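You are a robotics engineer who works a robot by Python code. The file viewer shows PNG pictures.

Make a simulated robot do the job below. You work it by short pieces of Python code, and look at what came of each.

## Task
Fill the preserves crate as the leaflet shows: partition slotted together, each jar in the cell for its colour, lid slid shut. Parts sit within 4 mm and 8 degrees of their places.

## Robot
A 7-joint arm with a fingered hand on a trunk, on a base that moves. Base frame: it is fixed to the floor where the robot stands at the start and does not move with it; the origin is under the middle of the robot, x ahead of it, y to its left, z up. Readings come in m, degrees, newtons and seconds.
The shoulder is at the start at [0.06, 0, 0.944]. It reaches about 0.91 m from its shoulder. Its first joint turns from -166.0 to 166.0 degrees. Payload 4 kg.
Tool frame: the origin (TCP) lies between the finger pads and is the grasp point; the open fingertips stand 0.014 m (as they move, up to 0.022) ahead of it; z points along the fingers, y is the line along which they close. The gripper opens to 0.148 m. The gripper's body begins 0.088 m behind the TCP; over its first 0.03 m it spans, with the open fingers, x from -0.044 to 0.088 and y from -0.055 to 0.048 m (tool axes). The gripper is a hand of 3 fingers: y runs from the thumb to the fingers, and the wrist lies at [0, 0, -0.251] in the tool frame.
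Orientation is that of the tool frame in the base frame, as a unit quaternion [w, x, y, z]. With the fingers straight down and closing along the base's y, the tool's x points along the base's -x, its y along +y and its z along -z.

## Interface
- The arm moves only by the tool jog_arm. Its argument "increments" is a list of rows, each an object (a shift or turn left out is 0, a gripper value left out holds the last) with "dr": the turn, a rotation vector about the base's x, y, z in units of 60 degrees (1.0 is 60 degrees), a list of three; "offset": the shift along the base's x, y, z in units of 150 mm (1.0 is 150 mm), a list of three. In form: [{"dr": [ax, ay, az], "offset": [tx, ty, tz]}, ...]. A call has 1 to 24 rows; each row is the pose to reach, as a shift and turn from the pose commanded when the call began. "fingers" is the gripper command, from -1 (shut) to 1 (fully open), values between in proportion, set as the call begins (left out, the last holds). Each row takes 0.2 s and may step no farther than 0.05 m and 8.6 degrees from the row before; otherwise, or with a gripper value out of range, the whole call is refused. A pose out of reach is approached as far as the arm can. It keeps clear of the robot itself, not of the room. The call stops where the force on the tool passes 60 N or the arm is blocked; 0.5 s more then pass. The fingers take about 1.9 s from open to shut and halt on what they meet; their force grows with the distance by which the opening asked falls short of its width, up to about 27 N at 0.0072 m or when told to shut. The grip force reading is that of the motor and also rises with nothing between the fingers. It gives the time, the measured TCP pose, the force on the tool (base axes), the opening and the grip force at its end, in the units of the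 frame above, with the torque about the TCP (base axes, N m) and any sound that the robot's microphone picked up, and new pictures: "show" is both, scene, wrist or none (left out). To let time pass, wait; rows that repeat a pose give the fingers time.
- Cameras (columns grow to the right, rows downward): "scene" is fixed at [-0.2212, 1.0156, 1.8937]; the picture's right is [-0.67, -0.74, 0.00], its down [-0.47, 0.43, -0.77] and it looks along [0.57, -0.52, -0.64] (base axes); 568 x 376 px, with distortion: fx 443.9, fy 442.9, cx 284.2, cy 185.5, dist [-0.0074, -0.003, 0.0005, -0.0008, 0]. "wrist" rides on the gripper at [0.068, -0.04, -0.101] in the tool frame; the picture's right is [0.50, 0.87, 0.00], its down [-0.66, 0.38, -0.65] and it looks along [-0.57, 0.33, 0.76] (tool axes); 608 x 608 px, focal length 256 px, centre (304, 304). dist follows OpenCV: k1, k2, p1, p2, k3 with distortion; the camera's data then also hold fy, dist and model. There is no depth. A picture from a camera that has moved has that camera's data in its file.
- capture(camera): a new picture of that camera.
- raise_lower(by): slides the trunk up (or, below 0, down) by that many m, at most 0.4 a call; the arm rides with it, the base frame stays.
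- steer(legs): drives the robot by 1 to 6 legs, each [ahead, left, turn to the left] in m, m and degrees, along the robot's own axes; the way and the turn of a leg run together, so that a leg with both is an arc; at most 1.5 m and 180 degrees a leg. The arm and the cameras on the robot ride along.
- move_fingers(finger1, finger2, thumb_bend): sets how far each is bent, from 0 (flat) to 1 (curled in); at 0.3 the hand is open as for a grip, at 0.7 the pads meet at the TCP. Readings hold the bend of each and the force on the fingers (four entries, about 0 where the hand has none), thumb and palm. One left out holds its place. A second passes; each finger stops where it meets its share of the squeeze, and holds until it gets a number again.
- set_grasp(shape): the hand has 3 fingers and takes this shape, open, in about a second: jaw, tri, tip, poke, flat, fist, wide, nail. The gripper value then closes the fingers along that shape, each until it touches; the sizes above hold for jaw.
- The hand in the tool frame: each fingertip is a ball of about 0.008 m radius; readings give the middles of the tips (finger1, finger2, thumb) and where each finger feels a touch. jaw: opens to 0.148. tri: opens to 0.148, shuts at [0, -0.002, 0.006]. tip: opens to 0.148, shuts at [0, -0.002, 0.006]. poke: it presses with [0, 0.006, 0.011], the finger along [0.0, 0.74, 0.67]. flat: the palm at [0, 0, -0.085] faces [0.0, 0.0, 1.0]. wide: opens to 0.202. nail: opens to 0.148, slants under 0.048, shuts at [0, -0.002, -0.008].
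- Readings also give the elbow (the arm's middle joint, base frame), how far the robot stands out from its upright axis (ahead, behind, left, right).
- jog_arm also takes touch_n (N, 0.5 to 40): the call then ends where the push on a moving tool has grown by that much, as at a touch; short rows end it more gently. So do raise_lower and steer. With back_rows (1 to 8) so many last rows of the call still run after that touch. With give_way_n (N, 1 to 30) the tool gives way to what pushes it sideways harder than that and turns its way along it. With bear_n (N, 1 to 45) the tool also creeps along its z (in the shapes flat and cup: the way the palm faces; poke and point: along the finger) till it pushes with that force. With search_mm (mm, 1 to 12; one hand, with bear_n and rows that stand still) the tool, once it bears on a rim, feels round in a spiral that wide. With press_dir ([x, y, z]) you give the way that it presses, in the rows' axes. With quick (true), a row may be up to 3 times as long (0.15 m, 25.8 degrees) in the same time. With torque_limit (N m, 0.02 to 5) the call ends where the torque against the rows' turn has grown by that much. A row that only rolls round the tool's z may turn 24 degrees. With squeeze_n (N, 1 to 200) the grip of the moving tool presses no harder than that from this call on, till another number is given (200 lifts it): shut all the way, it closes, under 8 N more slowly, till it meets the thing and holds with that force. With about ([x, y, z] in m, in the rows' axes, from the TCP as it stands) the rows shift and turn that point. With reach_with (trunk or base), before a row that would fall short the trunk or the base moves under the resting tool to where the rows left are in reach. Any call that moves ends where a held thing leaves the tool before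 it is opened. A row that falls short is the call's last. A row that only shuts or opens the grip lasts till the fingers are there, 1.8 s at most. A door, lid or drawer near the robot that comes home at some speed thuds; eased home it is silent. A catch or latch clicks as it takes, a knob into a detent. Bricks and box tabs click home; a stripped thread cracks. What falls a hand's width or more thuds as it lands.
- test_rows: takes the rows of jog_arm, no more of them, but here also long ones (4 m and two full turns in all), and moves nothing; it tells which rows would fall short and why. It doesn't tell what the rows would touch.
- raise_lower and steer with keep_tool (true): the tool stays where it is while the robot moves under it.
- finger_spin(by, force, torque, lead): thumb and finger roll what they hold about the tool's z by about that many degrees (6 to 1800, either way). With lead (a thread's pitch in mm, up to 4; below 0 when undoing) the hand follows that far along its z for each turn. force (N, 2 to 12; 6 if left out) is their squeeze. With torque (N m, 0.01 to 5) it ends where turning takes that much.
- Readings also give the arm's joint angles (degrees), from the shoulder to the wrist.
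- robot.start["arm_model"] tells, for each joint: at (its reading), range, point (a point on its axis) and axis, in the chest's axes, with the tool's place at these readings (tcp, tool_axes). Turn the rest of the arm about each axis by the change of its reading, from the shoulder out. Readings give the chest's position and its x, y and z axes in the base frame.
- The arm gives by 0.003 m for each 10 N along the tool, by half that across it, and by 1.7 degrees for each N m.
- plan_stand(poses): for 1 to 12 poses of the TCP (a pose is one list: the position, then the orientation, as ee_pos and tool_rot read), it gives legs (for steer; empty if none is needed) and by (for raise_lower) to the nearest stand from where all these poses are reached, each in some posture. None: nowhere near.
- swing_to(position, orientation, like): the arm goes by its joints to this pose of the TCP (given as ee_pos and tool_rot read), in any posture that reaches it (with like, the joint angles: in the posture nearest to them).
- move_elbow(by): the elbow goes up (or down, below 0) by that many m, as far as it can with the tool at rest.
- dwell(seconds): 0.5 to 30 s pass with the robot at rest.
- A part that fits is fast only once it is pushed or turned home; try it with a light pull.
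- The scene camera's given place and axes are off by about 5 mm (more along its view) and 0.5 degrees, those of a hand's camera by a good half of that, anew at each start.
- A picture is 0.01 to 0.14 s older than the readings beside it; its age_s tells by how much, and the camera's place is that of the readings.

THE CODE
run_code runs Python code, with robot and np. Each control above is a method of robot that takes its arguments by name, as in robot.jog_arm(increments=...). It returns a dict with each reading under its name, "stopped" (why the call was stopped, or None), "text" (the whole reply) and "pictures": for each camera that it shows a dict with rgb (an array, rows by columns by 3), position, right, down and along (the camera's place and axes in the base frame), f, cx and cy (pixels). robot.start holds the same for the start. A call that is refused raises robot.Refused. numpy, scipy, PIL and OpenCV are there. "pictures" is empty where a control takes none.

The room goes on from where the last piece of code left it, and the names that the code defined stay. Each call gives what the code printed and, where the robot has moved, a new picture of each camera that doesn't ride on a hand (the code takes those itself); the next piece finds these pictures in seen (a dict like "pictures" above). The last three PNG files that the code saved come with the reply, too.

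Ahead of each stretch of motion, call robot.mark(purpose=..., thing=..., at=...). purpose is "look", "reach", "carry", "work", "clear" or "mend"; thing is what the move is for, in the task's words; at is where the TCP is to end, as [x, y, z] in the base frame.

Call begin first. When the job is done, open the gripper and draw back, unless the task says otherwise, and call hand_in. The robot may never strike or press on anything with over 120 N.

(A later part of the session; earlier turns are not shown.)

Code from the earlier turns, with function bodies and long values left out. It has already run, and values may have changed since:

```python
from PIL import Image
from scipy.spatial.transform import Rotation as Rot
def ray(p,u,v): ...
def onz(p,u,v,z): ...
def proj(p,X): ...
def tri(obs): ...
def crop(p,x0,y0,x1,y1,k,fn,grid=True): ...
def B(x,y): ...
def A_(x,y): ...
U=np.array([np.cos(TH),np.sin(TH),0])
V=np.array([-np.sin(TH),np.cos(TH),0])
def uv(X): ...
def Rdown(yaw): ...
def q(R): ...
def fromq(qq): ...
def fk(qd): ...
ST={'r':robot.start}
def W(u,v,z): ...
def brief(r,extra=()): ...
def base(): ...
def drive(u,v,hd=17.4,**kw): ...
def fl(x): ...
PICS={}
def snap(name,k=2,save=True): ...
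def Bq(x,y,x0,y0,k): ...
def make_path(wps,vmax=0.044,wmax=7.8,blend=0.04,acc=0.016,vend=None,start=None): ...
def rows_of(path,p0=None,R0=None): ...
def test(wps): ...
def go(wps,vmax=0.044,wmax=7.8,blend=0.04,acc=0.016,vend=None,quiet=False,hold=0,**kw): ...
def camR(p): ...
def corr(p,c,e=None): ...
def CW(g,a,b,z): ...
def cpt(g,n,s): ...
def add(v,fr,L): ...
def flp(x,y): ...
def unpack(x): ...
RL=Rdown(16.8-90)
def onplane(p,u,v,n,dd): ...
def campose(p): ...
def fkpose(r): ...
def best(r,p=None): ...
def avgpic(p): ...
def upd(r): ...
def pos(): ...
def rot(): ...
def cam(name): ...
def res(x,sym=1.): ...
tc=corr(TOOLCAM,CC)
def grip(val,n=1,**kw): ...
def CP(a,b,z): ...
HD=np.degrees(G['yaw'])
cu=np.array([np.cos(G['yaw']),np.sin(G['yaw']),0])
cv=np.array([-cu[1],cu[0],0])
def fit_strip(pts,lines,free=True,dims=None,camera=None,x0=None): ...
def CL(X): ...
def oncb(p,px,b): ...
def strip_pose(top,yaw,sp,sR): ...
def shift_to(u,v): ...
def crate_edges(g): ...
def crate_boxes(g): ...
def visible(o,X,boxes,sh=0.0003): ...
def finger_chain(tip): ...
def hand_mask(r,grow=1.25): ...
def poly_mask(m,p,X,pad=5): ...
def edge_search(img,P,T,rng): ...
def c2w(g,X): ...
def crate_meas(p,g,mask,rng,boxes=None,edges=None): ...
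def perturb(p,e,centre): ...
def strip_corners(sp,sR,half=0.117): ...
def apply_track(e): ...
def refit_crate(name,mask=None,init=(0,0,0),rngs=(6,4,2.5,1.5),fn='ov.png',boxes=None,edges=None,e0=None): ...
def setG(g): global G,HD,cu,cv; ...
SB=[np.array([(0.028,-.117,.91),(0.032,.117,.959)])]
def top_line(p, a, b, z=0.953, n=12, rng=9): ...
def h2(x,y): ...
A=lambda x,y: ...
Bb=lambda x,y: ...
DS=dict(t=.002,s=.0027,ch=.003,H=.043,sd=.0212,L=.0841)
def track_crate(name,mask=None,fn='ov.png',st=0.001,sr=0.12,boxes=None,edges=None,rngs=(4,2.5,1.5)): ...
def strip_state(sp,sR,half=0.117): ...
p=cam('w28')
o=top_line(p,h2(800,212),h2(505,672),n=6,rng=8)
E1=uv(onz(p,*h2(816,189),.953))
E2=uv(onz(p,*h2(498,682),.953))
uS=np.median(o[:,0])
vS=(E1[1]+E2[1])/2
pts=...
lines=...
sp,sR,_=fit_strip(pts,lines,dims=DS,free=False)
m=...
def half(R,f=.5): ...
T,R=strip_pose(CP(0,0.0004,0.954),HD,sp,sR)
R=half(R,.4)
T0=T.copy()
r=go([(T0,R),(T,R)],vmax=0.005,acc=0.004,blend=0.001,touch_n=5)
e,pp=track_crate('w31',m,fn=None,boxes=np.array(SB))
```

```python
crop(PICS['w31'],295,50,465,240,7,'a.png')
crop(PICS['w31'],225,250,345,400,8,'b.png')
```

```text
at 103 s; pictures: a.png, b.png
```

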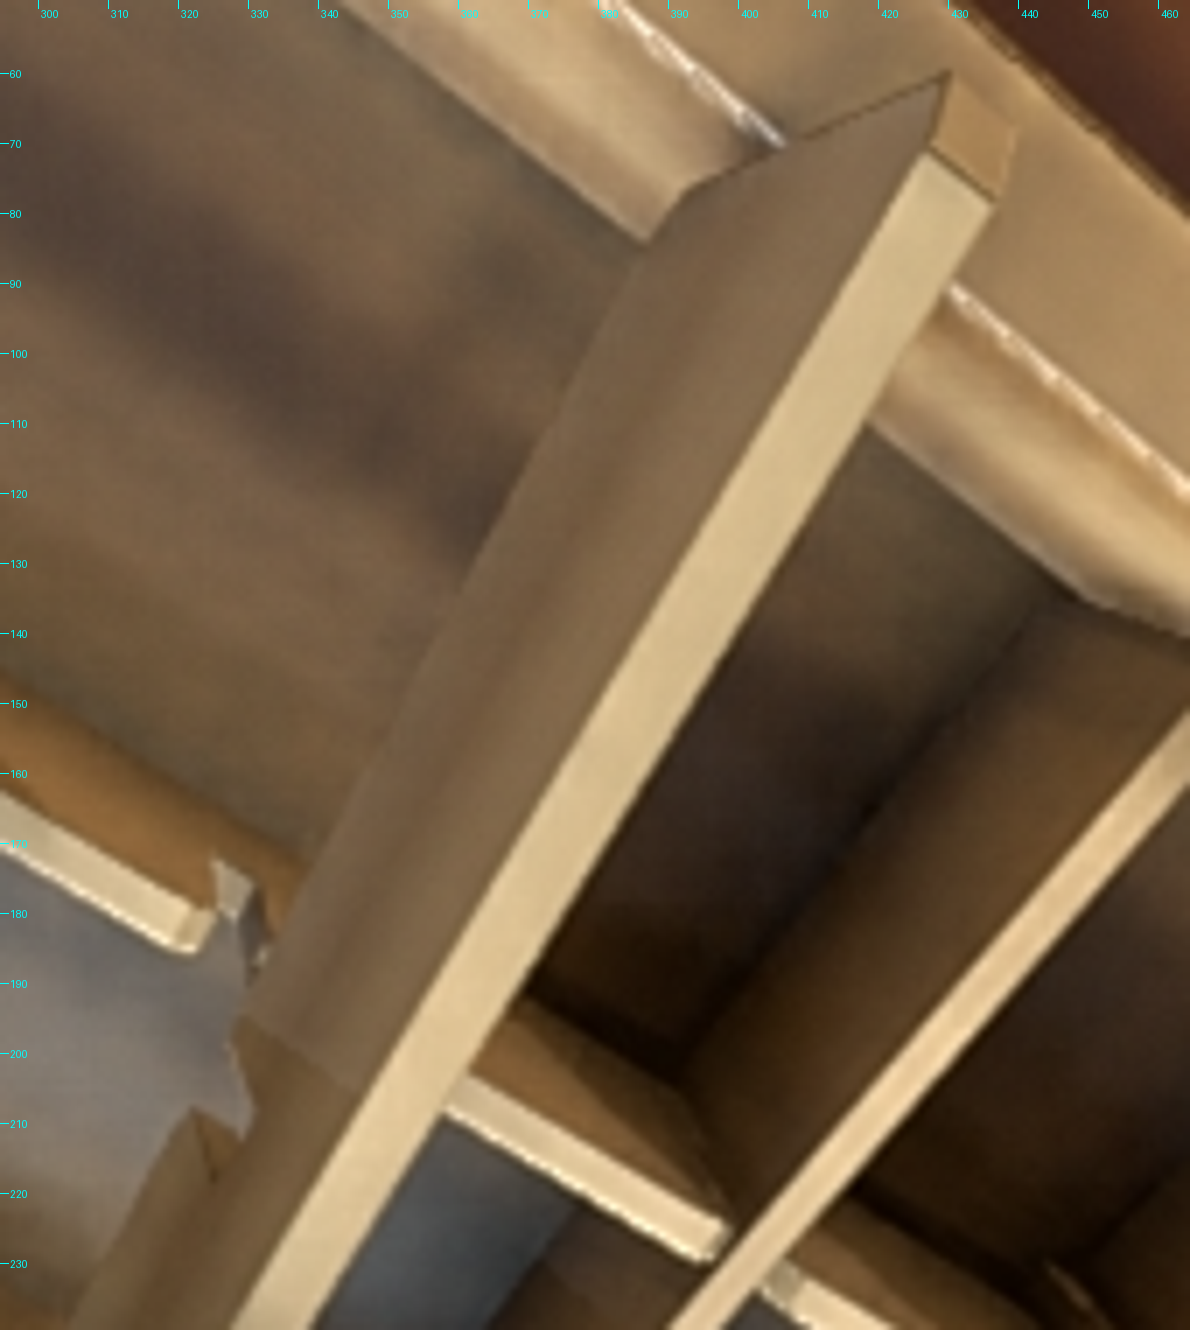

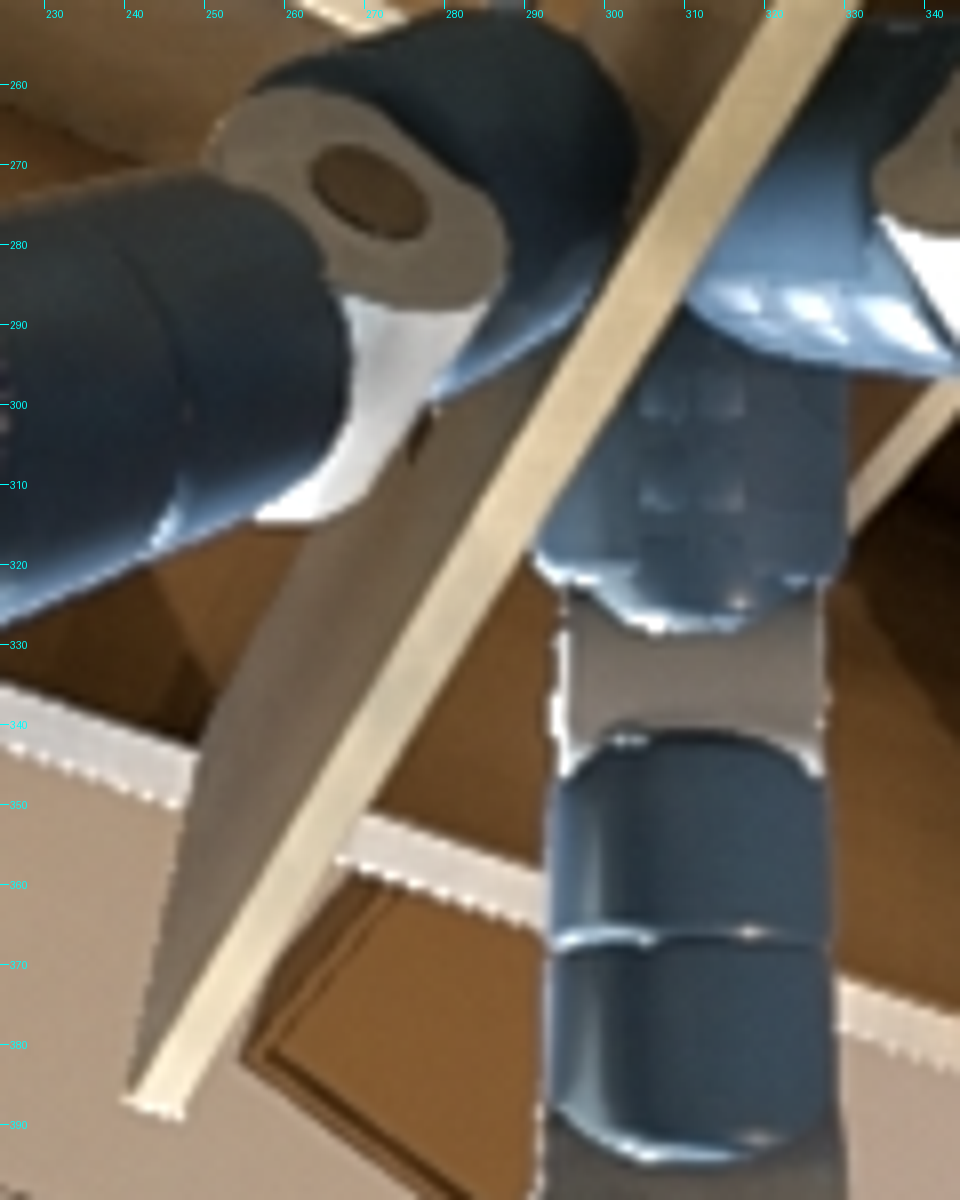

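```python
A=lambda x,y:np.array(Bq(x,y,295,50,7)); Bb=lambda x,y:np.array(Bq(x,y,225,250,8))
pts=[('L+ch,-t,ch',A(948,72)),('L+ch,t,ch',A(1018,128)),('L,-t,0',A(927,150)),('L,t,0',A(998,205)),('L+ch,-t,H-ch',A(682,192)),('p/2+s,-t,sd',A(254,1113)),('p/2-s,-t,sd',A(215,1183)),('p/2+s,-t,H-ch',A(230,1045)),('p/2-s,-t,H-ch',A(194,1107)),('-L,-t,0',Bb(128,1100)),('-L,t,0',Bb(180,1116)),('-p/2-s,-t,sd',Bb(410,468))]
lines=[('-t,0',A(232,1330)),('-t,0',Bb(776,0)),('t,0',A(310,1330)),('t,0',Bb(852,20)),('-t,H',A(640,255)),('-t,H',A(465,580)),('-t,H',A(68,1320)),('-t,H',Bb(260,630))]
sp,sR,_=fit_strip(pts,lines,dims=DS,free=False)
strip_state(sp,sR,.087)
sp_,sR_,d_=fit_strip(pts,lines,dims=DS,free=True)
```

```text
pos mm [ 2.7459 -4.1772 -6.5898] rot [-1.0484 -5.2805 -2.5669] sd [0.1156 0.0937 0.178 ] [0.1577 0.1758 0.0763] {} rms 0.2939779371599673 0.5904083351255025
  end 0.087 top [-0.089  -0.0025  1.0203] bottom [-0.0843 -0.0027  0.9776]
  end -0.087 top [0.0839 0.0011 1.0395] bottom [0.0886 0.0009 0.9967]
pos mm [ 2.5692 -4.2485 -6.924 ] rot [-1.484  -5.0811 -2.6469] sd [0.233  0.2795 0.8173] [0.3046 0.3963 0.1477] {'t': np.float64(0.002), 's': np.float64(0.0026), 'ch': np.float64(0.0032), 'H': np.float64(0.0443), 'sd': np.float64(0.0221), 'L': np.float64(0.084)} rms 0.16319323203695693 0.42611536698289143
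at 103 s; pictures: none, as the robot has not moved
```

```python
robot.mark(purpose='mend',thing='second short partition strip',at=fl(CP(0,0.004,1.035)))
T,R=strip_pose(CP(-0.0003,0.0003,1.0425),HD,sp,sR)
r=go([(T,R)],vmax=0.006,wmax=2.0,acc=0.003)
snap('w32',save=False)
m=poly_mask(hand_mask(ST['r'],1.0),tc,strip_corners(sp,sR,.0875))
e,pp=track_crate('w32',m,boxes=np.array(SB)); apply_track(e); strip_state(sp,sR,.087)
crop(PICS['w32'],295,50,465,240,7,'a.png')
crop(PICS['w32'],225,250,345,400,8,'b.png')
```

```text
t 104.9 stop None pos [0.8643, -0.1232, 1.0349] uv [ 0.7879 -0.376 ] q [-0.043, -0.165, 0.985, -0.015] F [-0.7, -0.9, -0.7] T [0.0, -0.07, -0.01] gap 0.0033 grip 10.0 j [31.0, 68.0, 1.3, 20.0, -4.8, 96.0, -122.9]
  err mm [ 0.5248  0.4639 -0.0852]
w32 hand is off from reading by (a,b,z) mm [-0.3   0.32  0.2 ] deg [-0.12 -0.11  0.03] n 322 res {0: -0.1, 1: 0.0, 2: 0.2, 3: -0.3, 5: 0.7, 6: -0.5, 7: -0.2, 10: -0.7, 11: 0.4, 12: -0.1, 13: -0.3, 14: 0.3, 15: -0.2}
  end 0.087 top [-0.087   0.0006  1.0423] bottom [-0.0868  0.0007  0.9993]
  end -0.087 top [0.087  0.001  1.0429] bottom [0.0872 0.0011 0.9999]
at 105 s; pictures: scene, ov.png, a.png, b.png
```

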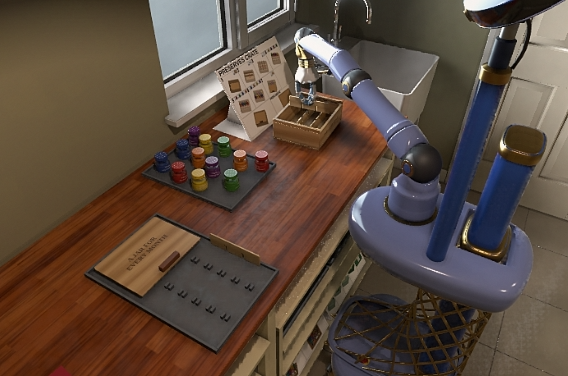

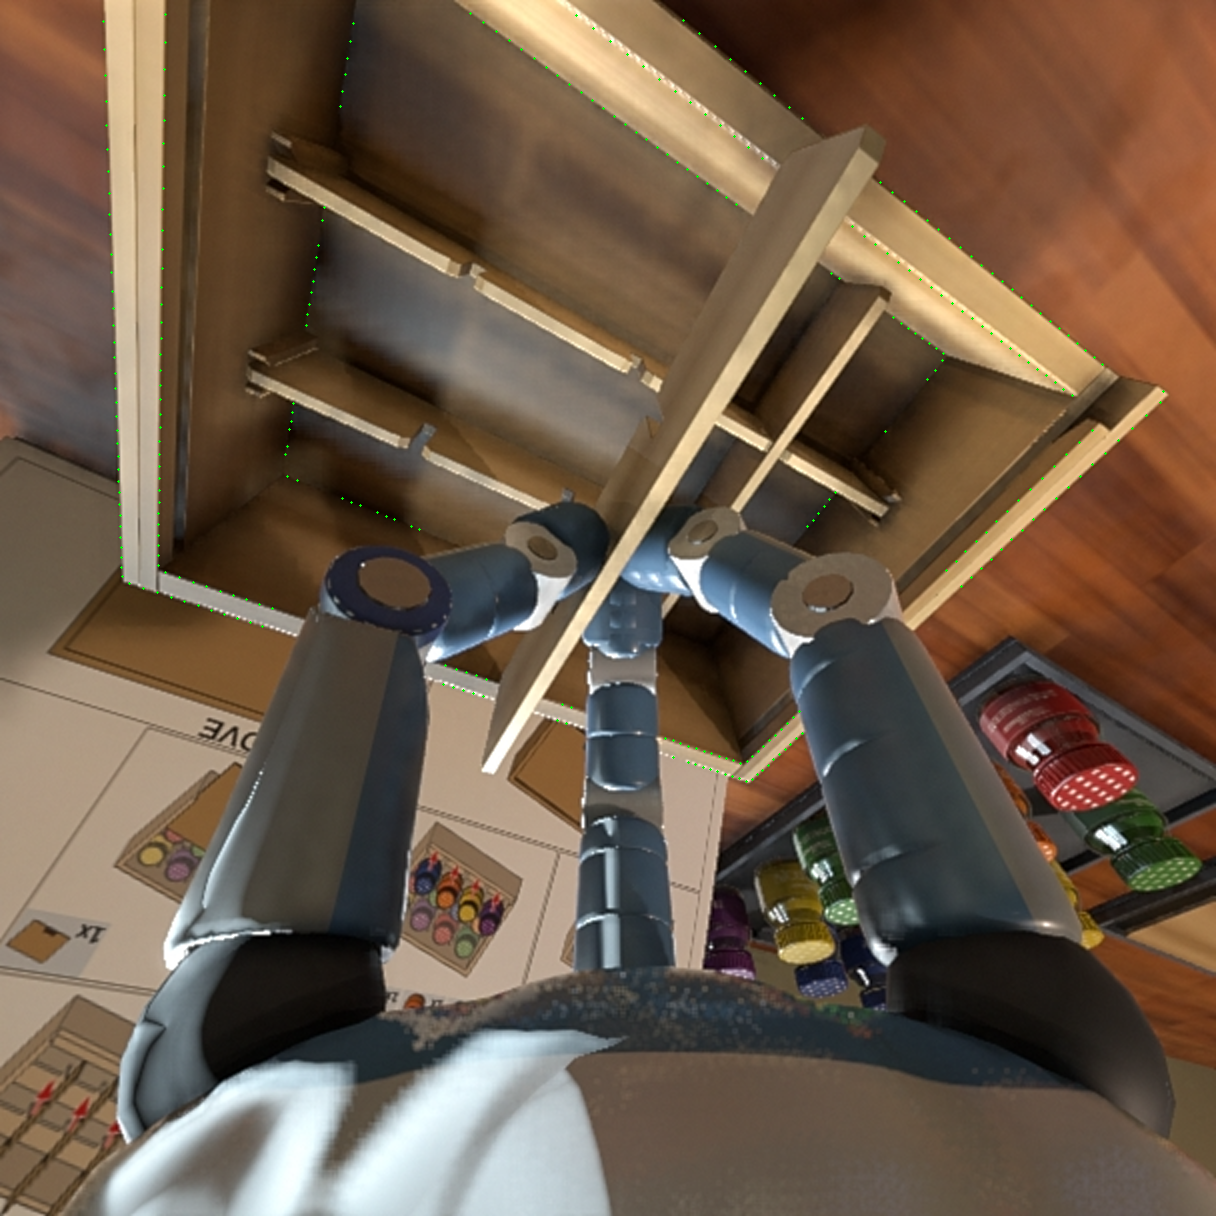

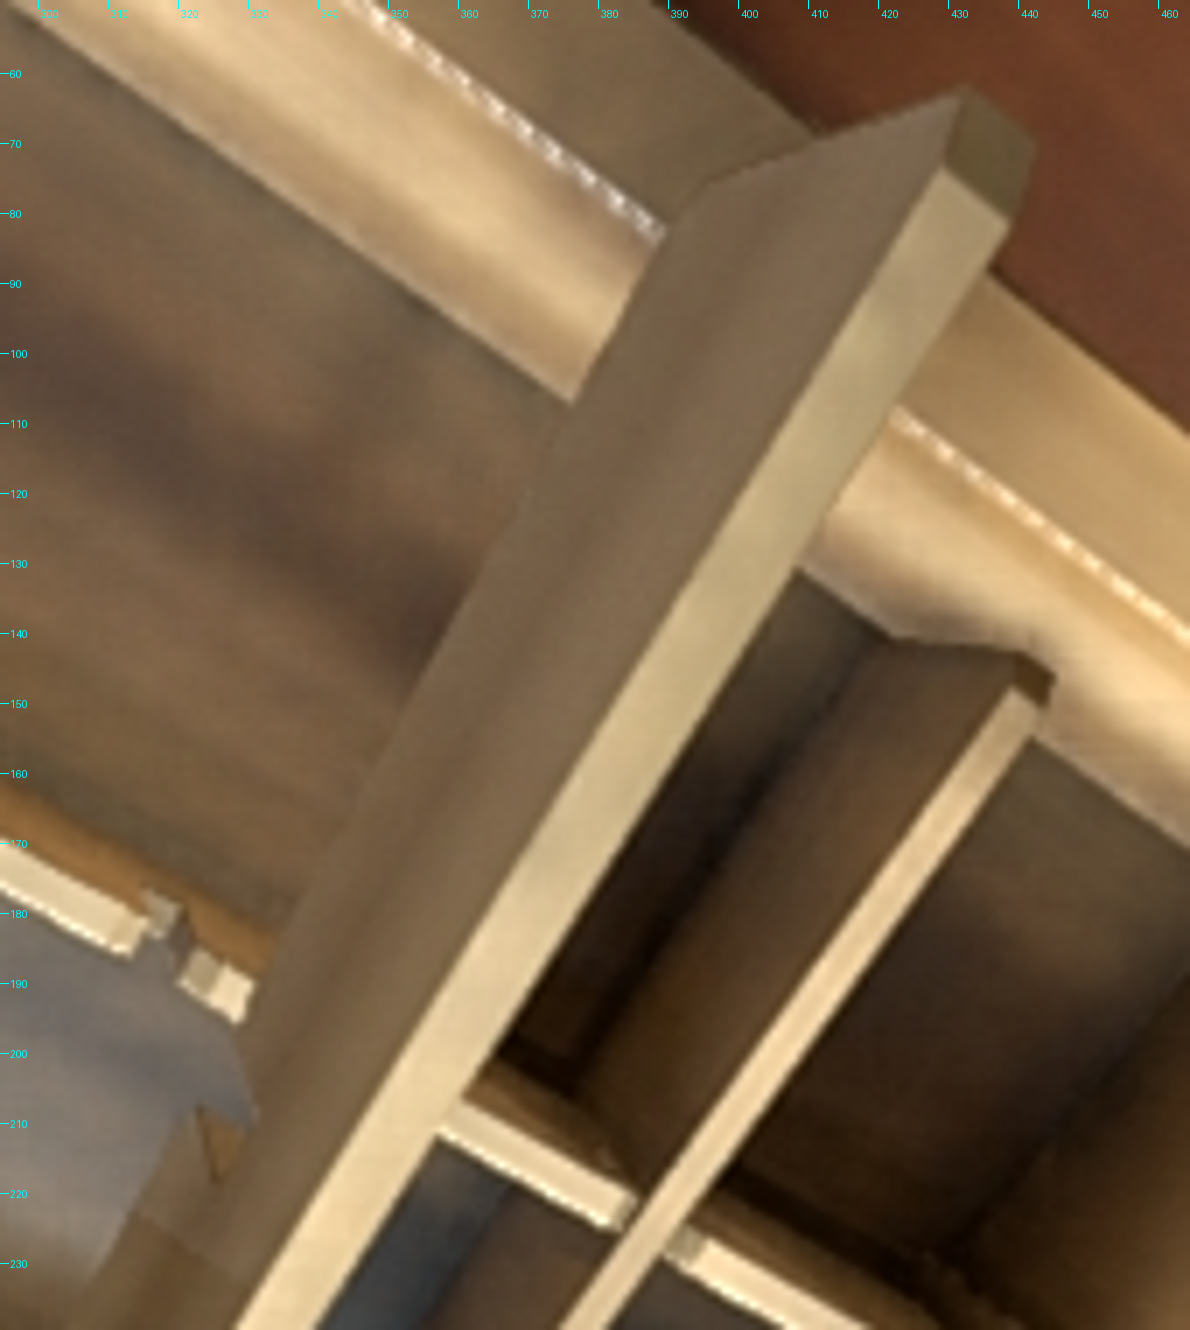

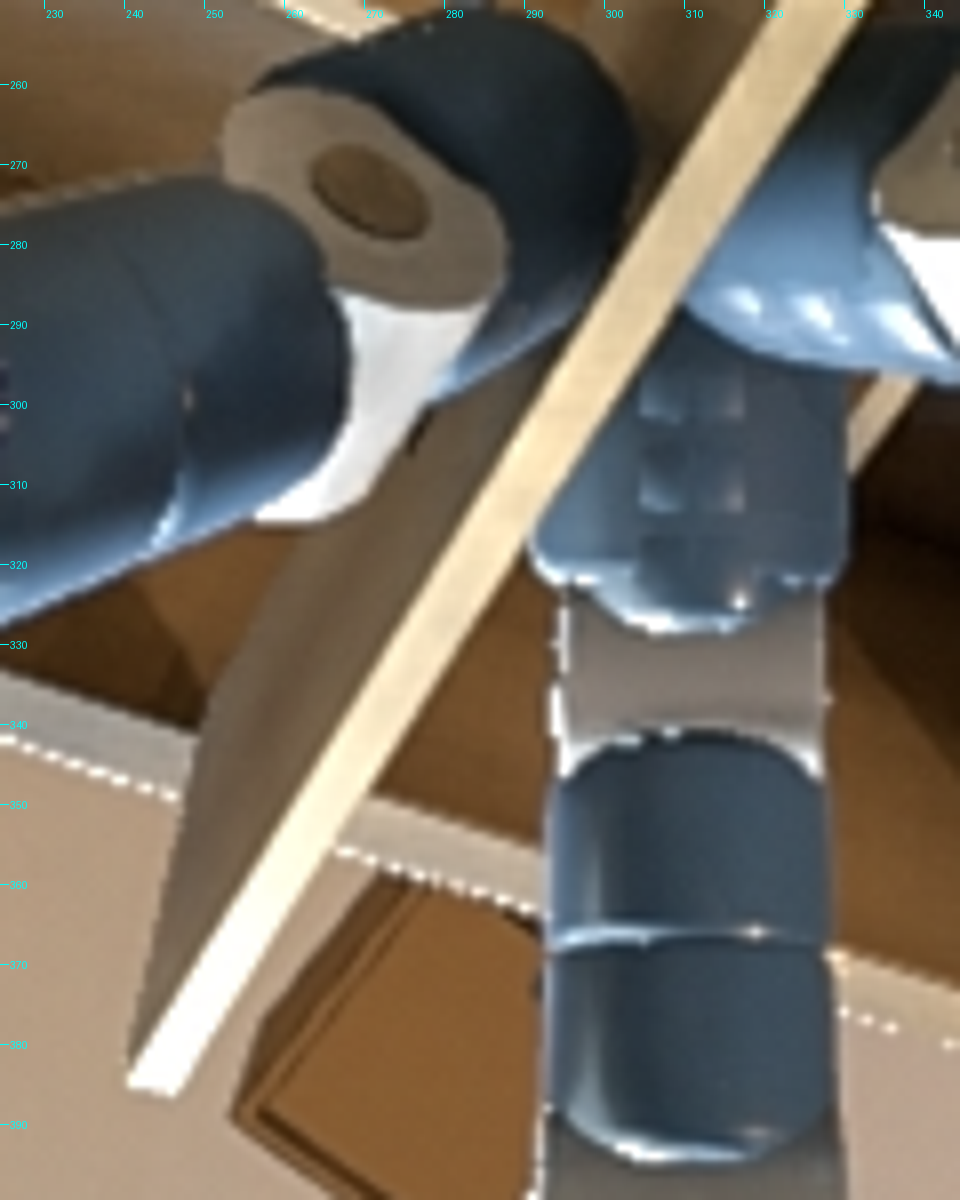

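```python
pts=[('L+ch,-t,ch',A(967,84)),('L+ch,t,ch',A(1037,141)),('L,-t,0',A(943,167)),('L,t,0',A(1013,222)),('L+ch,-t,H-ch',A(706,180)),('p/2+s,-t,sd',A(257,1113)),('p/2-s,-t,sd',A(218,1185)),('p/2-s,-t,H-ch',A(198,1103)),('-L,-t,0',Bb(127,1084)),('-L,t,0',Bb(174,1098)),('-p/2-s,-t,sd',Bb(410,460))]
lines=[('-t,0',A(237,1330)),('-t,0',Bb(777,0)),('t,0',A(315,1330)),('t,0',Bb(857,20)),('-t,H',A(640,280)),('-t,H',A(573,403)),('-t,H',A(273,940)),('-t,H',Bb(260,620))]
sp,sR,_=fit_strip(pts,lines,dims=DS,free=False); strip_state(sp,sR,.087)
robot.mark(purpose='carry',thing='second short partition strip',at=fl(CP(0,0.004,0.952)))
def st_(a,b,z): return strip_pose(CP(a,b,z),HD,sp,sR)
r=go([st_(-0.002,0.0006,1.0405),st_(-0.002,0.0006,1.034),st_(-0.0002,0.0006,1.029),st_(-0.0002,0.0006,0.955)],vmax=0.0045,acc=0.002,blend=0.002,touch_n=4)
print(r['finger forces'],r.get('touch'))
snap('w33')
e,pp=track_crate('w33',m,fn=None,boxes=np.array(SB)); apply_track(e); strip_state(sp,sR,.087)
```

```text
pos mm [ 2.216  -4.1871 -6.5149] rot [-1.0102 -3.9096 -2.2937] sd [0.1416 0.0998 0.2286] [0.1768 0.2274 0.0912] {} rms 0.4315511986860033 1.06696948637898
  end 0.087 top [-0.0864  0.001   1.0442] bottom [-0.0873  0.0011  1.0013]
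  end -0.087 top [0.0875 0.0006 1.0407] bottom [0.0867 0.0007 0.9977]
t 109.9 stop stopped in row 22: the force on the tool changed by as much as was asked; the commanded pose now lies on the row's line, as far along as the tool got pos [0.8641, -0.1238, 0.9513] uv [ 0.7875 -0.3765] q [-0.034, -0.165, 0.985, -0.016] F [-3.2, -1.6, 0.4] T [0.03, -0.03, 0.04] gap 0.0033 grip 10.3 j [31.6, 65.5, 1.7, 39.8, -4.9, 77.7, -121.8]
  err mm [ 0.4269 -0.9301  2.7971]
[0.0, 2.9, 0.0, 0.0, 9.2, 0.0] [None, [-0.0264, 0.0118, -0.0048], [-0.0002, -0.0064, 0.0062]]
w33 hand is off from reading by (a,b,z) mm [0.18 0.97 0.04] deg [ 0.03 -0.02 -0.02] n 96 res {0: -0.1, 1: -0.0, 2: 0.3, 7: -0.4, 11: 0.3, 12: 0.4, 13: -0.5, 14: -0.0, 15: 0.3}
  end 0.087 top [-0.0869  0.0008  0.9583] bottom [-0.0872  0.0008  0.9153]
  end -0.087 top [0.0871 0.0003 0.9574] bottom [0.0868 0.0003 0.9144]
at 110 s; pictures: scene, w33.png
```

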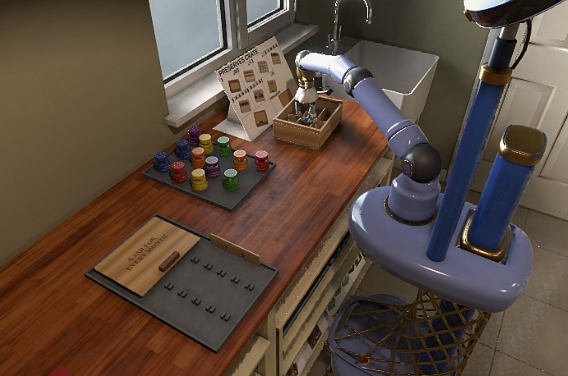

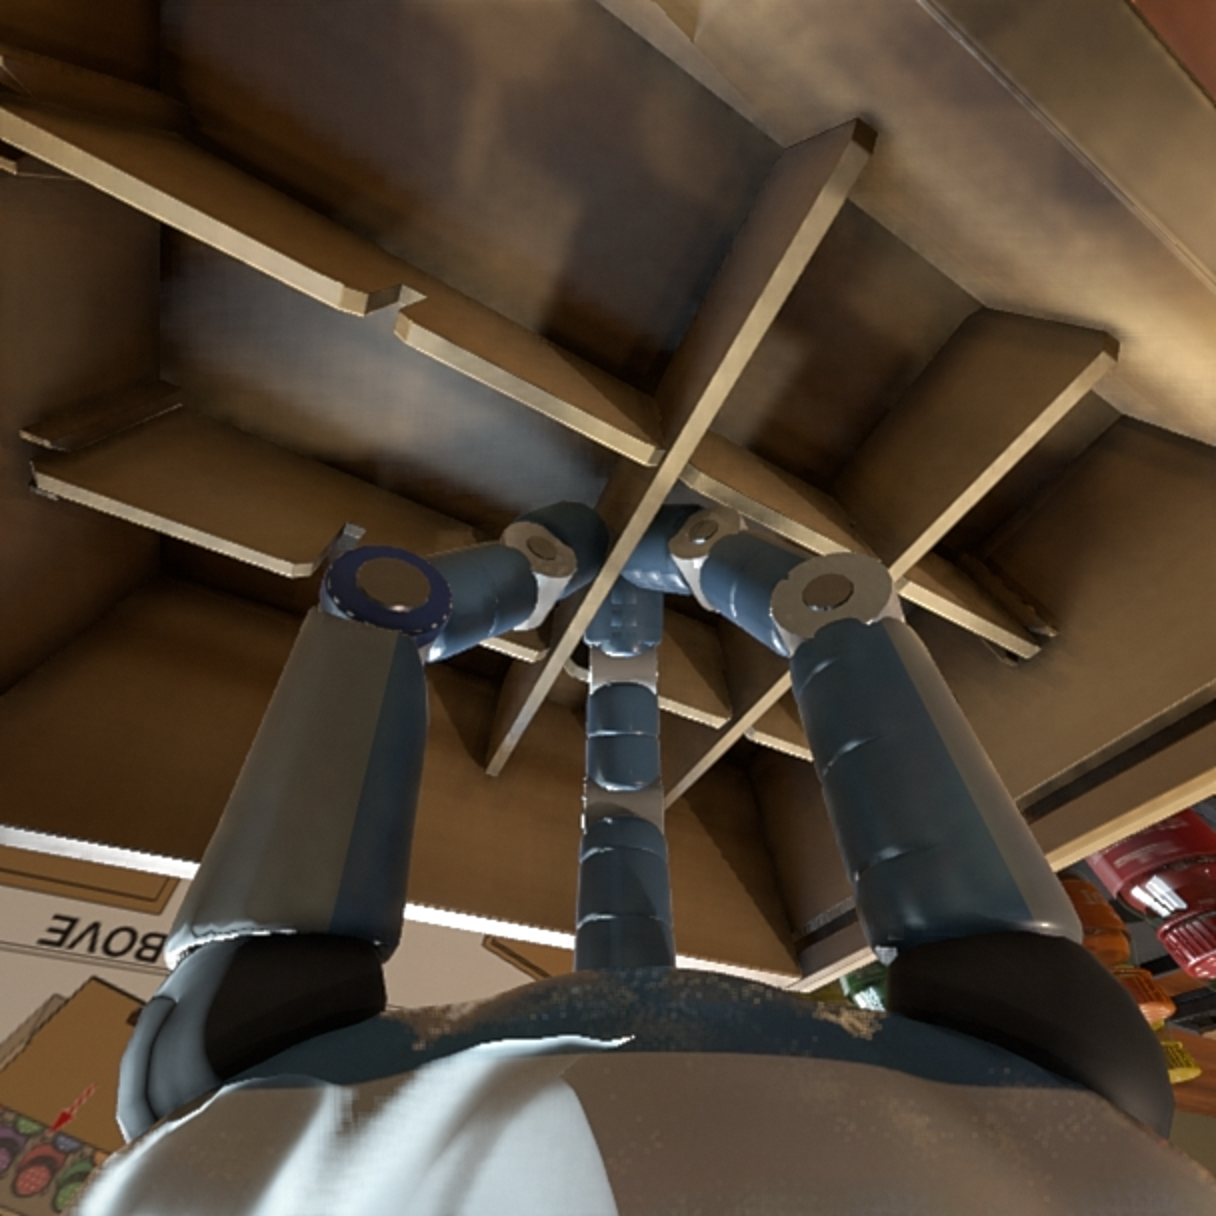

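```python
upd(ST['r'])
robot.mark(purpose='clear',thing='second short partition strip',at=fl(pos()+[0,0,0.08]))
r=upd(robot.move_fingers(thumb_bend=0.62)); print(r['finger forces'],r['force'])
P=pos()
r=go([(P+0.0015*cv-0.001*cu+[0,0,0.004],None),(P+0.002*cv-0.002*cu+[0,0,0.05],None),(P+0.01*cv-0.01*cu+[0,0,0.085],Rdown(20))],vmax=0.035,acc=0.007,blend=0.003,vend=0.02)
snap('w34',save=False)
SB.append(np.array([(-0.087,-.002,.91),(0.087,.002,.958)]))
RS3=Rdown(16.8)
gS3=W(0.653,0.3425+0.004,0.9475)
robot.mark(purpose='reach',thing='third short partition strip',at=fl(gS3))
H_=gS3+[0,0,0.035]
r=go([(pos()+[0,0,0.025]+0.04*V,None),(W(0.70,0.05,1.06),RS3),(gS3+[0,0,0.08]-0.03*V,RS3),(H_,RS3)],blend=0.1,vmax=0.048,fingers=-0.62,hold=1)
snap('w35'); p=cam('w35')
Image.fromarray(PICS['w34']['rgb']).save('a.png')
```

```text
[0.0, 2.9, 0.0, 0.0, 0.0, 0.0] [-1.8, -1.7, 1.3]
t 112.5 stop None pos [0.8519, -0.1181, 1.0358] uv [ 0.7776 -0.3674] q [0.0, -0.174, 0.985, 0.001] F [-0.6, 0.2, 0.3] T [-0.03, -0.05, 0.02] gap 0.013 grip 0.2 j [33.7, 53.7, 3.8, 47.8, -3.0, 78.7, -123.9]
  err mm [ 0.5677  0.1883 -0.4027]
t 116.8 stop None pos [0.5204, 0.5274, 0.9813] uv [0.6543 0.3476] q [0.0, -0.146, 0.989, 0.001] F [0.3, 0.1, 0.3] T [-0.01, 0.02, 0.0] gap 0.0283 grip 0.2 j [-35.7, 43.1, 14.0, 78.7, -11.2, 59.4, -38.1]
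  err mm [ 1.0098  1.3466 -0.6785]
at 117 s; pictures: scene, w35.png, a.png
```

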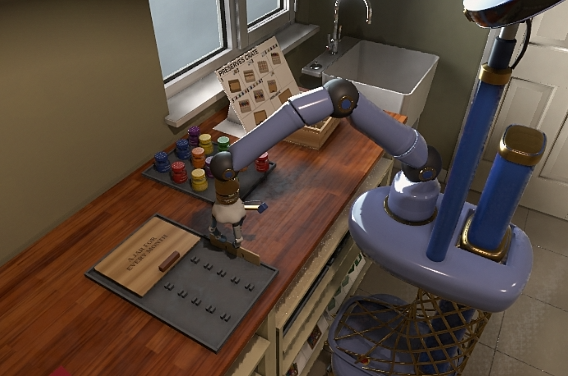

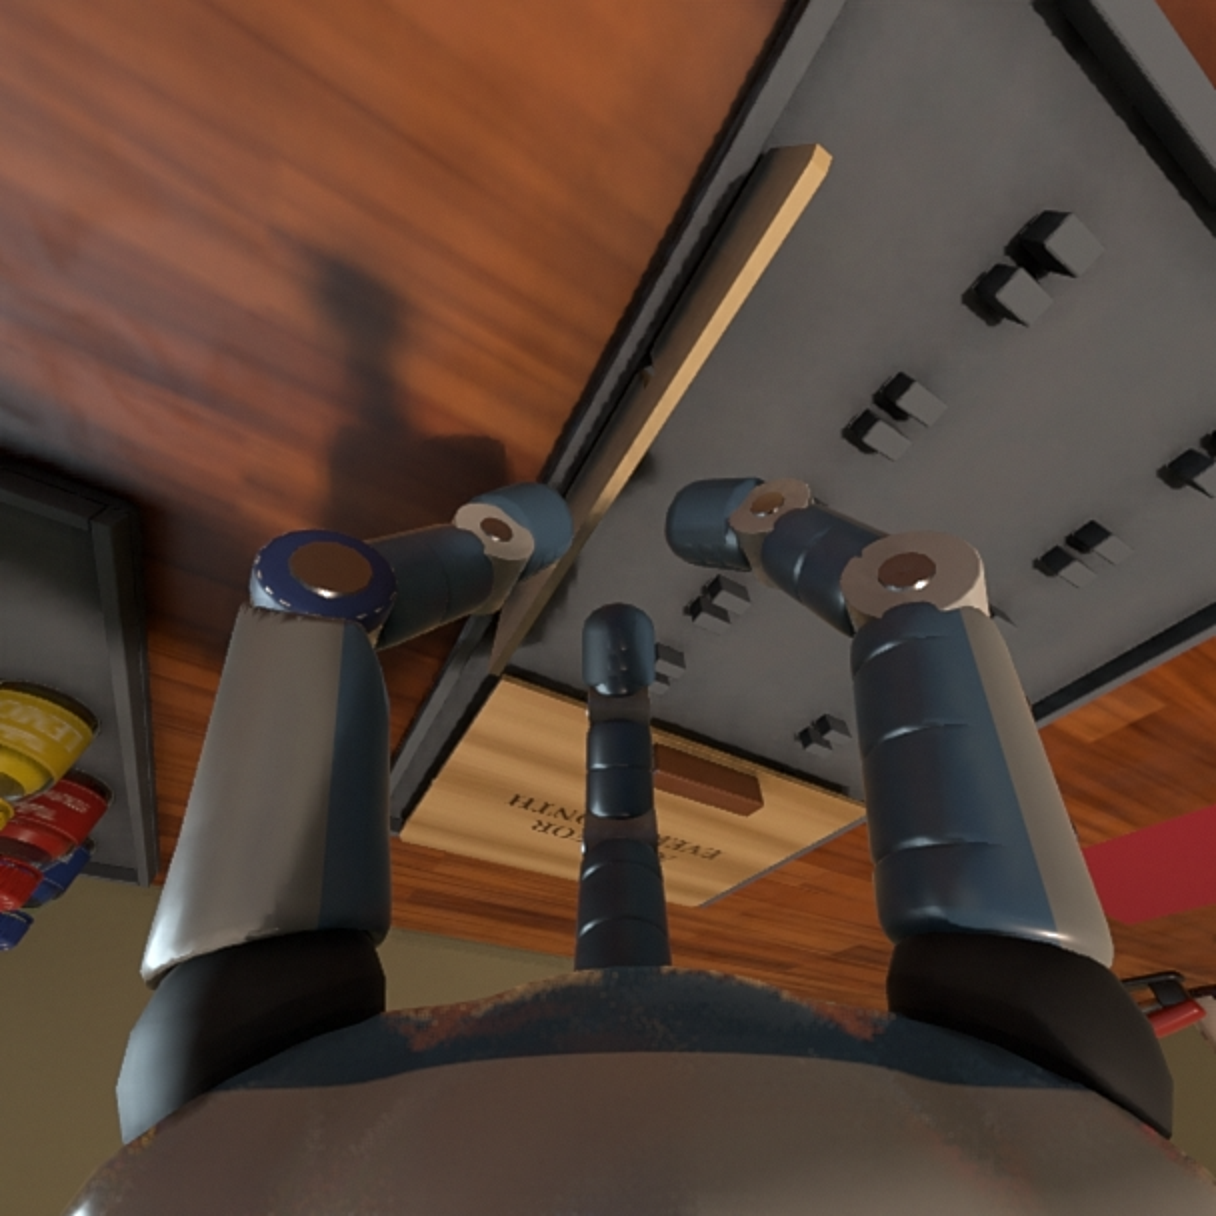

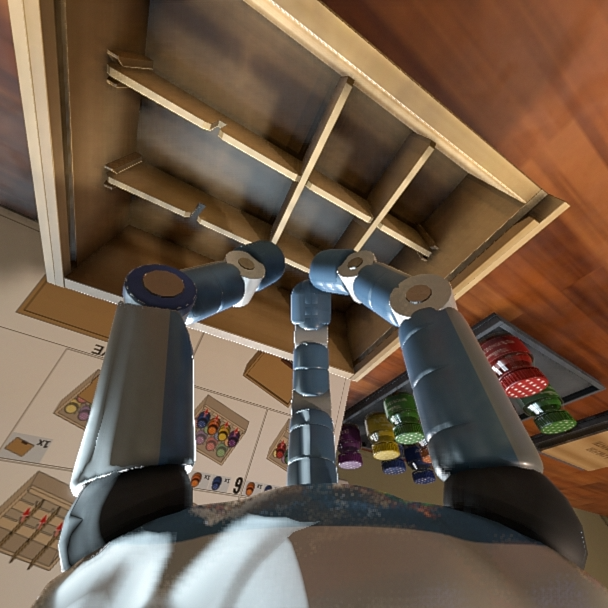

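```python
o=top_line(p,h2(805,192),h2(625,475),n=5,rng=9); print(o.T)
E1=uv(onz(p,*h2(818,170),.953)); E2=uv(onz(p,*h2(497,672),.953)); print(E1,E2,(E1+E2)/2,uv(pos()))
k_=np.polyfit(o[:,0],o[:,1],1); uS=E1[0]+0.0841; vS=np.polyval(k_,uS); ang=17.4+np.degrees(np.arctan(k_[0])); print(uS,vS,ang)
if abs(uS-0.653)<0.004 and abs(vS-0.3425)<0.003 and abs(ang-16.8)<2:
    gS3=W(uS,vS+0.004,0.9478); RS3=Rdown(ang)
    r=go([(gS3,RS3)],vmax=0.012,acc=0.006); print(r['finger forces'])
    if not r['stopped'] and max(r['finger forces'])<1:
        r=grip(-1,n=4,squeeze_n=12); print(r.get('touch'))
        if r['grip_force']>6:
            robot.mark(purpose='carry',thing='third short partition strip',at=fl(CP(0,-0.064,0.952)))
            r=go([(pos()+[0,0,0.06],RS3)],vmax=0.025,acc=0.007); print(r['fingertips'],r['finger forces'],r.get('touch'))
snap('w36',save=False)
crop(PICS['w36'],295,55,465,245,7,'a.png')
crop(PICS['w36'],225,245,345,395,8,'b.png')
```

```text
[[0.5728 0.5863 0.602  0.6205 0.6426]
 [0.3434 0.3432 0.343  0.3427 0.3424]
 [0.0042 0.0041 0.004  0.004  0.0042]]
[0.569  0.3436] [0.7362 0.3416] [0.6526 0.3426] [0.6544 0.3475]
0.6531496912023994 0.34226469244759683 16.60724692278721
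t 118.0 stop None pos [0.5183, 0.5268, 0.9478] uv [0.6521 0.3477] q [0.0, -0.146, 0.989, 0.001] F [-0.8, -0.5, -0.2] T [-0.02, 0.0, -0.02] gap 0.0283 grip 0.0 j [-35.9, 45.7, 13.5, 80.6, -11.9, 55.0, -37.5]
  err mm [-0.6343  0.5144  0.3386]
[0.0, 0.0, 0.1, 0.0, 0.0, 0.1]
t 119.8 stop None pos [0.5183, 0.5269, 0.9479] uv [0.6521 0.3478] q [0.0, -0.146, 0.989, 0.001] F [-0.3, -0.8, 0.6] T [-0.01, -0.02, -0.01] gap 0.0028 grip 11.8 j [-35.9, 45.7, 13.5, 80.6, -11.9, 55.0, -37.6]
[[0.0056, 0.0054, 0.0047], [-0.0057, 0.0046, 0.0055], [-0.0004, -0.0101, 0.0062]] [0.7, 0.71, 0.69] [0.0, 12.3, 0.1, 0.0, 12.0, 0.0]
[None, [-0.0025, 0.0017, 0.0053], [0.0005, -0.0053, 0.0059]]
t 121.4 stop None pos [0.5186, 0.5247, 1.0094] uv [0.6518 0.3456] q [-0.003, -0.146, 0.989, -0.002] F [-0.4, 0.1, -0.4] T [0.01, 0.01, 0.0] gap 0.0028 grip 12.1 j [-35.3, 41.1, 14.7, 77.2, -10.7, 63.3, -38.5]
  err mm [-0.1425 -1.1271  0.7574]
[[0.0056, 0.0054, 0.0047], [-0.0057, 0.0046, 0.0055], [-0.0004, -0.0101, 0.0062]] [0.0, 12.6, 0.0, 0.0, 12.4, 0.0] [None, [-0.0032, 0.0019, 0.0052], [-0.0002, -0.005, 0.0056]]
at 121 s; pictures: scene, a.png, b.png
```

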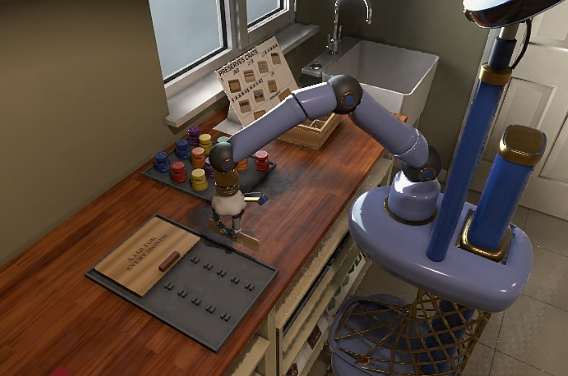

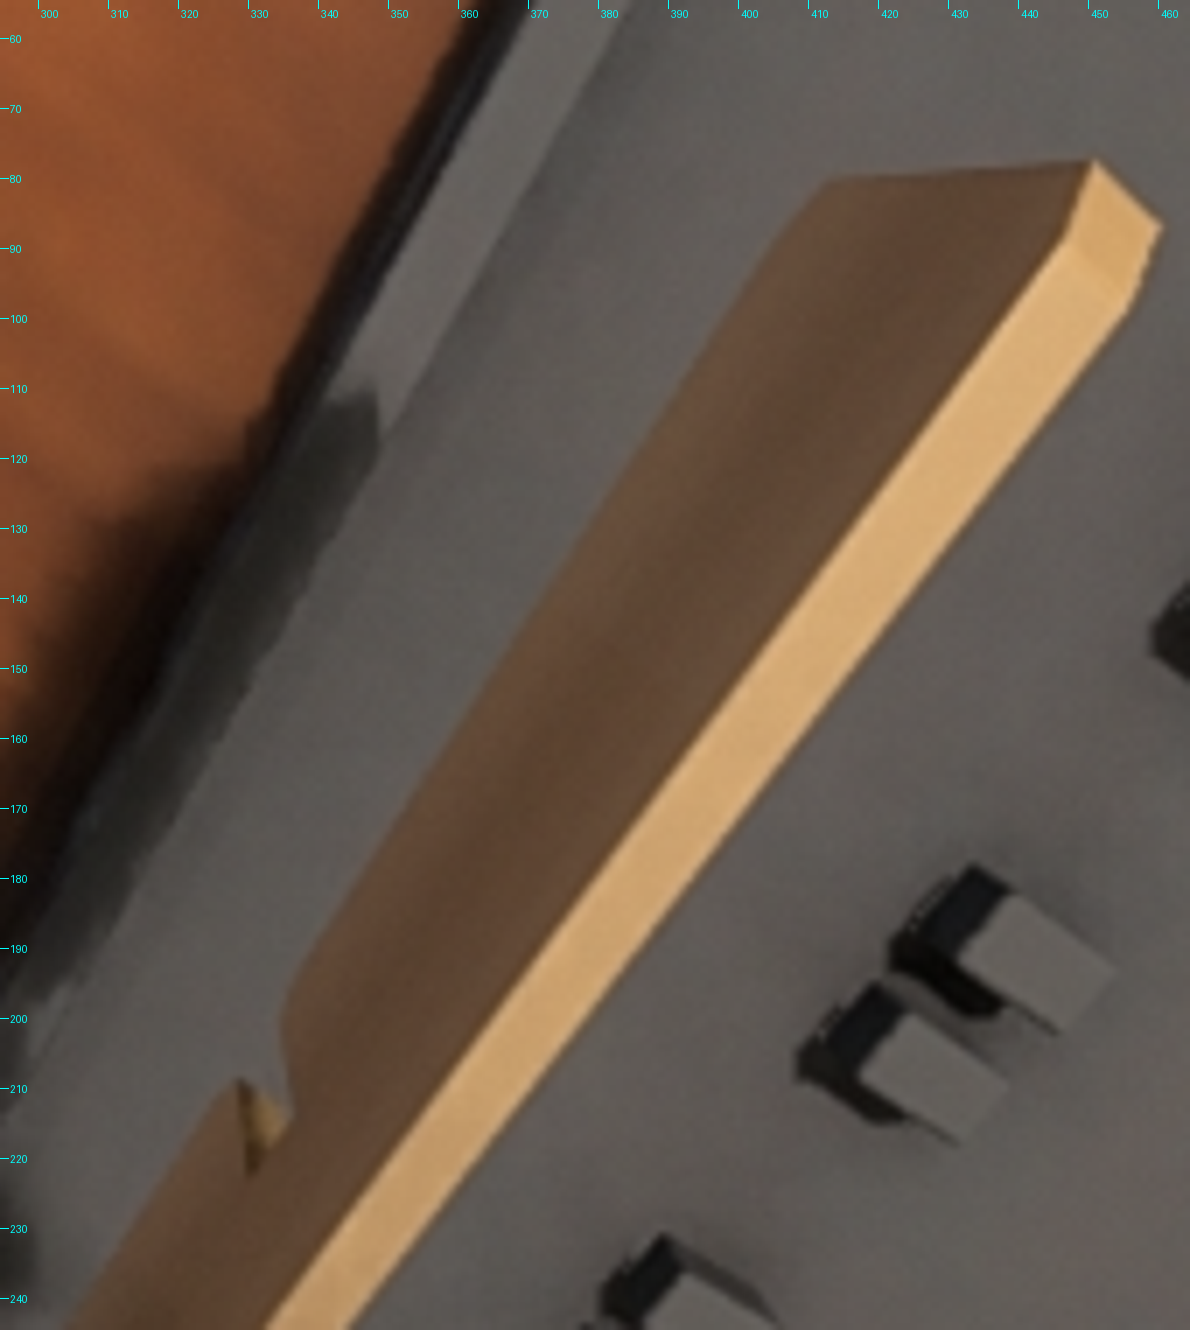

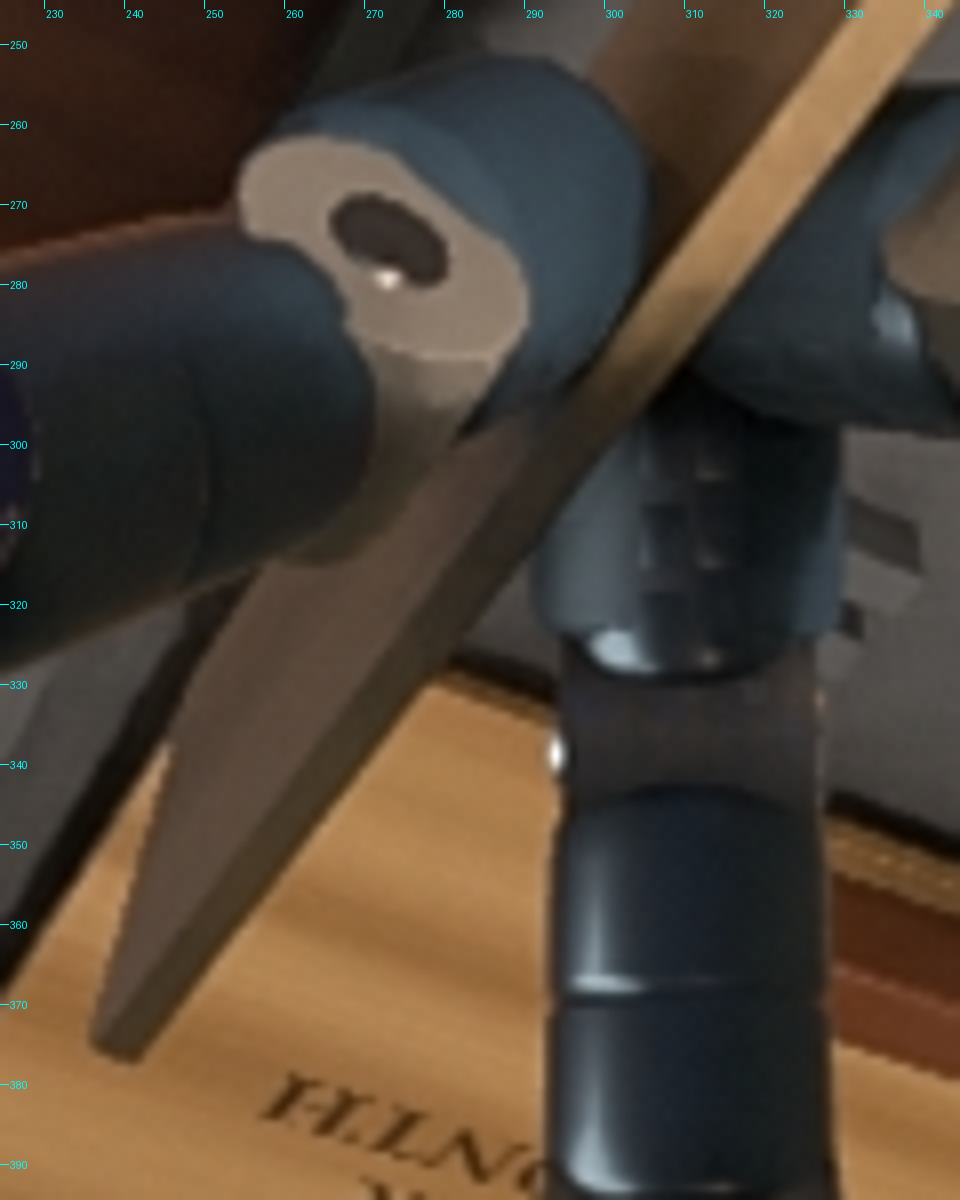

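```python
A=lambda x,y:np.array(Bq(x,y,295,55,7)); Bb=lambda x,y:np.array(Bq(x,y,225,245,8))
pts=[('L+ch,-t,ch',A(1094,158)),('L+ch,t,ch',A(1165,226)),('L,-t,0',A(1060,245)),('L,t,0',A(1132,311)),('L+ch,-t,H-ch',A(826,180)),('p/2+s,-t,sd',A(294,1112)),('p/2-s,-t,sd',A(252,1178)),('p/2+s,-t,H-ch',A(279,1018)),('p/2-s,-t,H-ch',A(238,1077)),('-L,-t,0',Bb(90,1047)),('-L,t,0',Bb(135,1063))]
lines=[('-t,0',A(264,1330)),('-t,0',Bb(875,0)),('t,0',A(345,1330)),('t,0',Bb(950,10)),('-t,H',A(680,380)),('-t,H',A(450,737)),('-t,H',A(62,1325)),('-t,H',Bb(220,625))]
sp,sR,_=fit_strip(pts,lines,dims=DS,free=False)
T,R=strip_pose(CP(-0.0015,-0.0597,1.052),HD-180,sp,sR)
D=shift_to(0.197,-0.19)
wps=[(pos()+[0,0,0.05]-0.05*V,Rdown(5)),(W(0.70,0.02,1.06),Rdown(-78)),(T-D,R)]
print(test(wps))
if np.degrees(sR.magnitude())<6:
    r=go(wps,blend=0.1,vmax=0.047,wmax=8.3)
    r=drive(0.197,-0.19,hd=17.0); brief(r)
    snap('w37',save=False)
    m=poly_mask(hand_mask(ST['r'],1.0),tc,strip_corners(sp,sR,.0875))
    e,pp=track_crate('w37',m,boxes=np.array(SB),rngs=(6,4,2.5,1.5)); apply_track(e); strip_state(sp,sR,.087)
```

```text
pos mm [ 0.548  -3.4313 -6.2459] rot [-1.4426  0.2826  0.8596] sd [0.0957 0.1119 0.1825] [0.166  0.1608 0.0778] {} rms 0.3670128256079601 1.1617922649995691
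every row is in reach
fingertips at the last pose, as now bent (base frame): [[0.847, -0.04, 1.04], [0.835, -0.043, 1.04], [0.835, -0.028, 1.04]]
t 126.6 stop None pos [0.8404, -0.0352, 1.046] uv [ 0.7914 -0.2849] q [-0.01, 0.981, 0.191, -0.006] F [-0.2, -0.3, -0.4] T [0.0, 0.01, 0.03] gap 0.0023 grip 11.7 j [12.8, 49.5, -25.8, 57.9, 20.6, 77.7, 49.5]
  err mm [ 0.3578  2.2082 -0.0711]
base [0.245, -0.1258, 16.8] [ 0.1968 -0.1919] [0.2452, -0.1243, 1.1451] None
t 128.4 stop None pos [0.8838, -0.187, 1.0458] uv [ 0.7874 -0.4427] q [-0.01, 0.981, 0.192, -0.006] F [0.1, -0.5, 0.0] T [0.0, -0.04, -0.01] gap 0.0023 grip 12.1 j [12.8, 49.4, -25.8, 58.0, 20.6, 77.6, 49.4]
w37 hand is off from reading by (a,b,z) mm [-0.94  0.45 -0.29] deg [-0.01  0.05 -0.01] n 187 res {2: 0.1, 5: 0.1, 6: -0.3, 10: -0.7, 11: 0.7, 12: 0.2, 13: -1.5, 14: 0.0, 15: -0.3}
  end 0.087 top [ 0.0852 -0.0595  1.0513] bottom [ 0.085  -0.0597  1.0083]
  end -0.087 top [-0.0888 -0.0591  1.052 ] bottom [-0.089  -0.0593  1.009 ]
at 128 s; pictures: scene, ov.png
```

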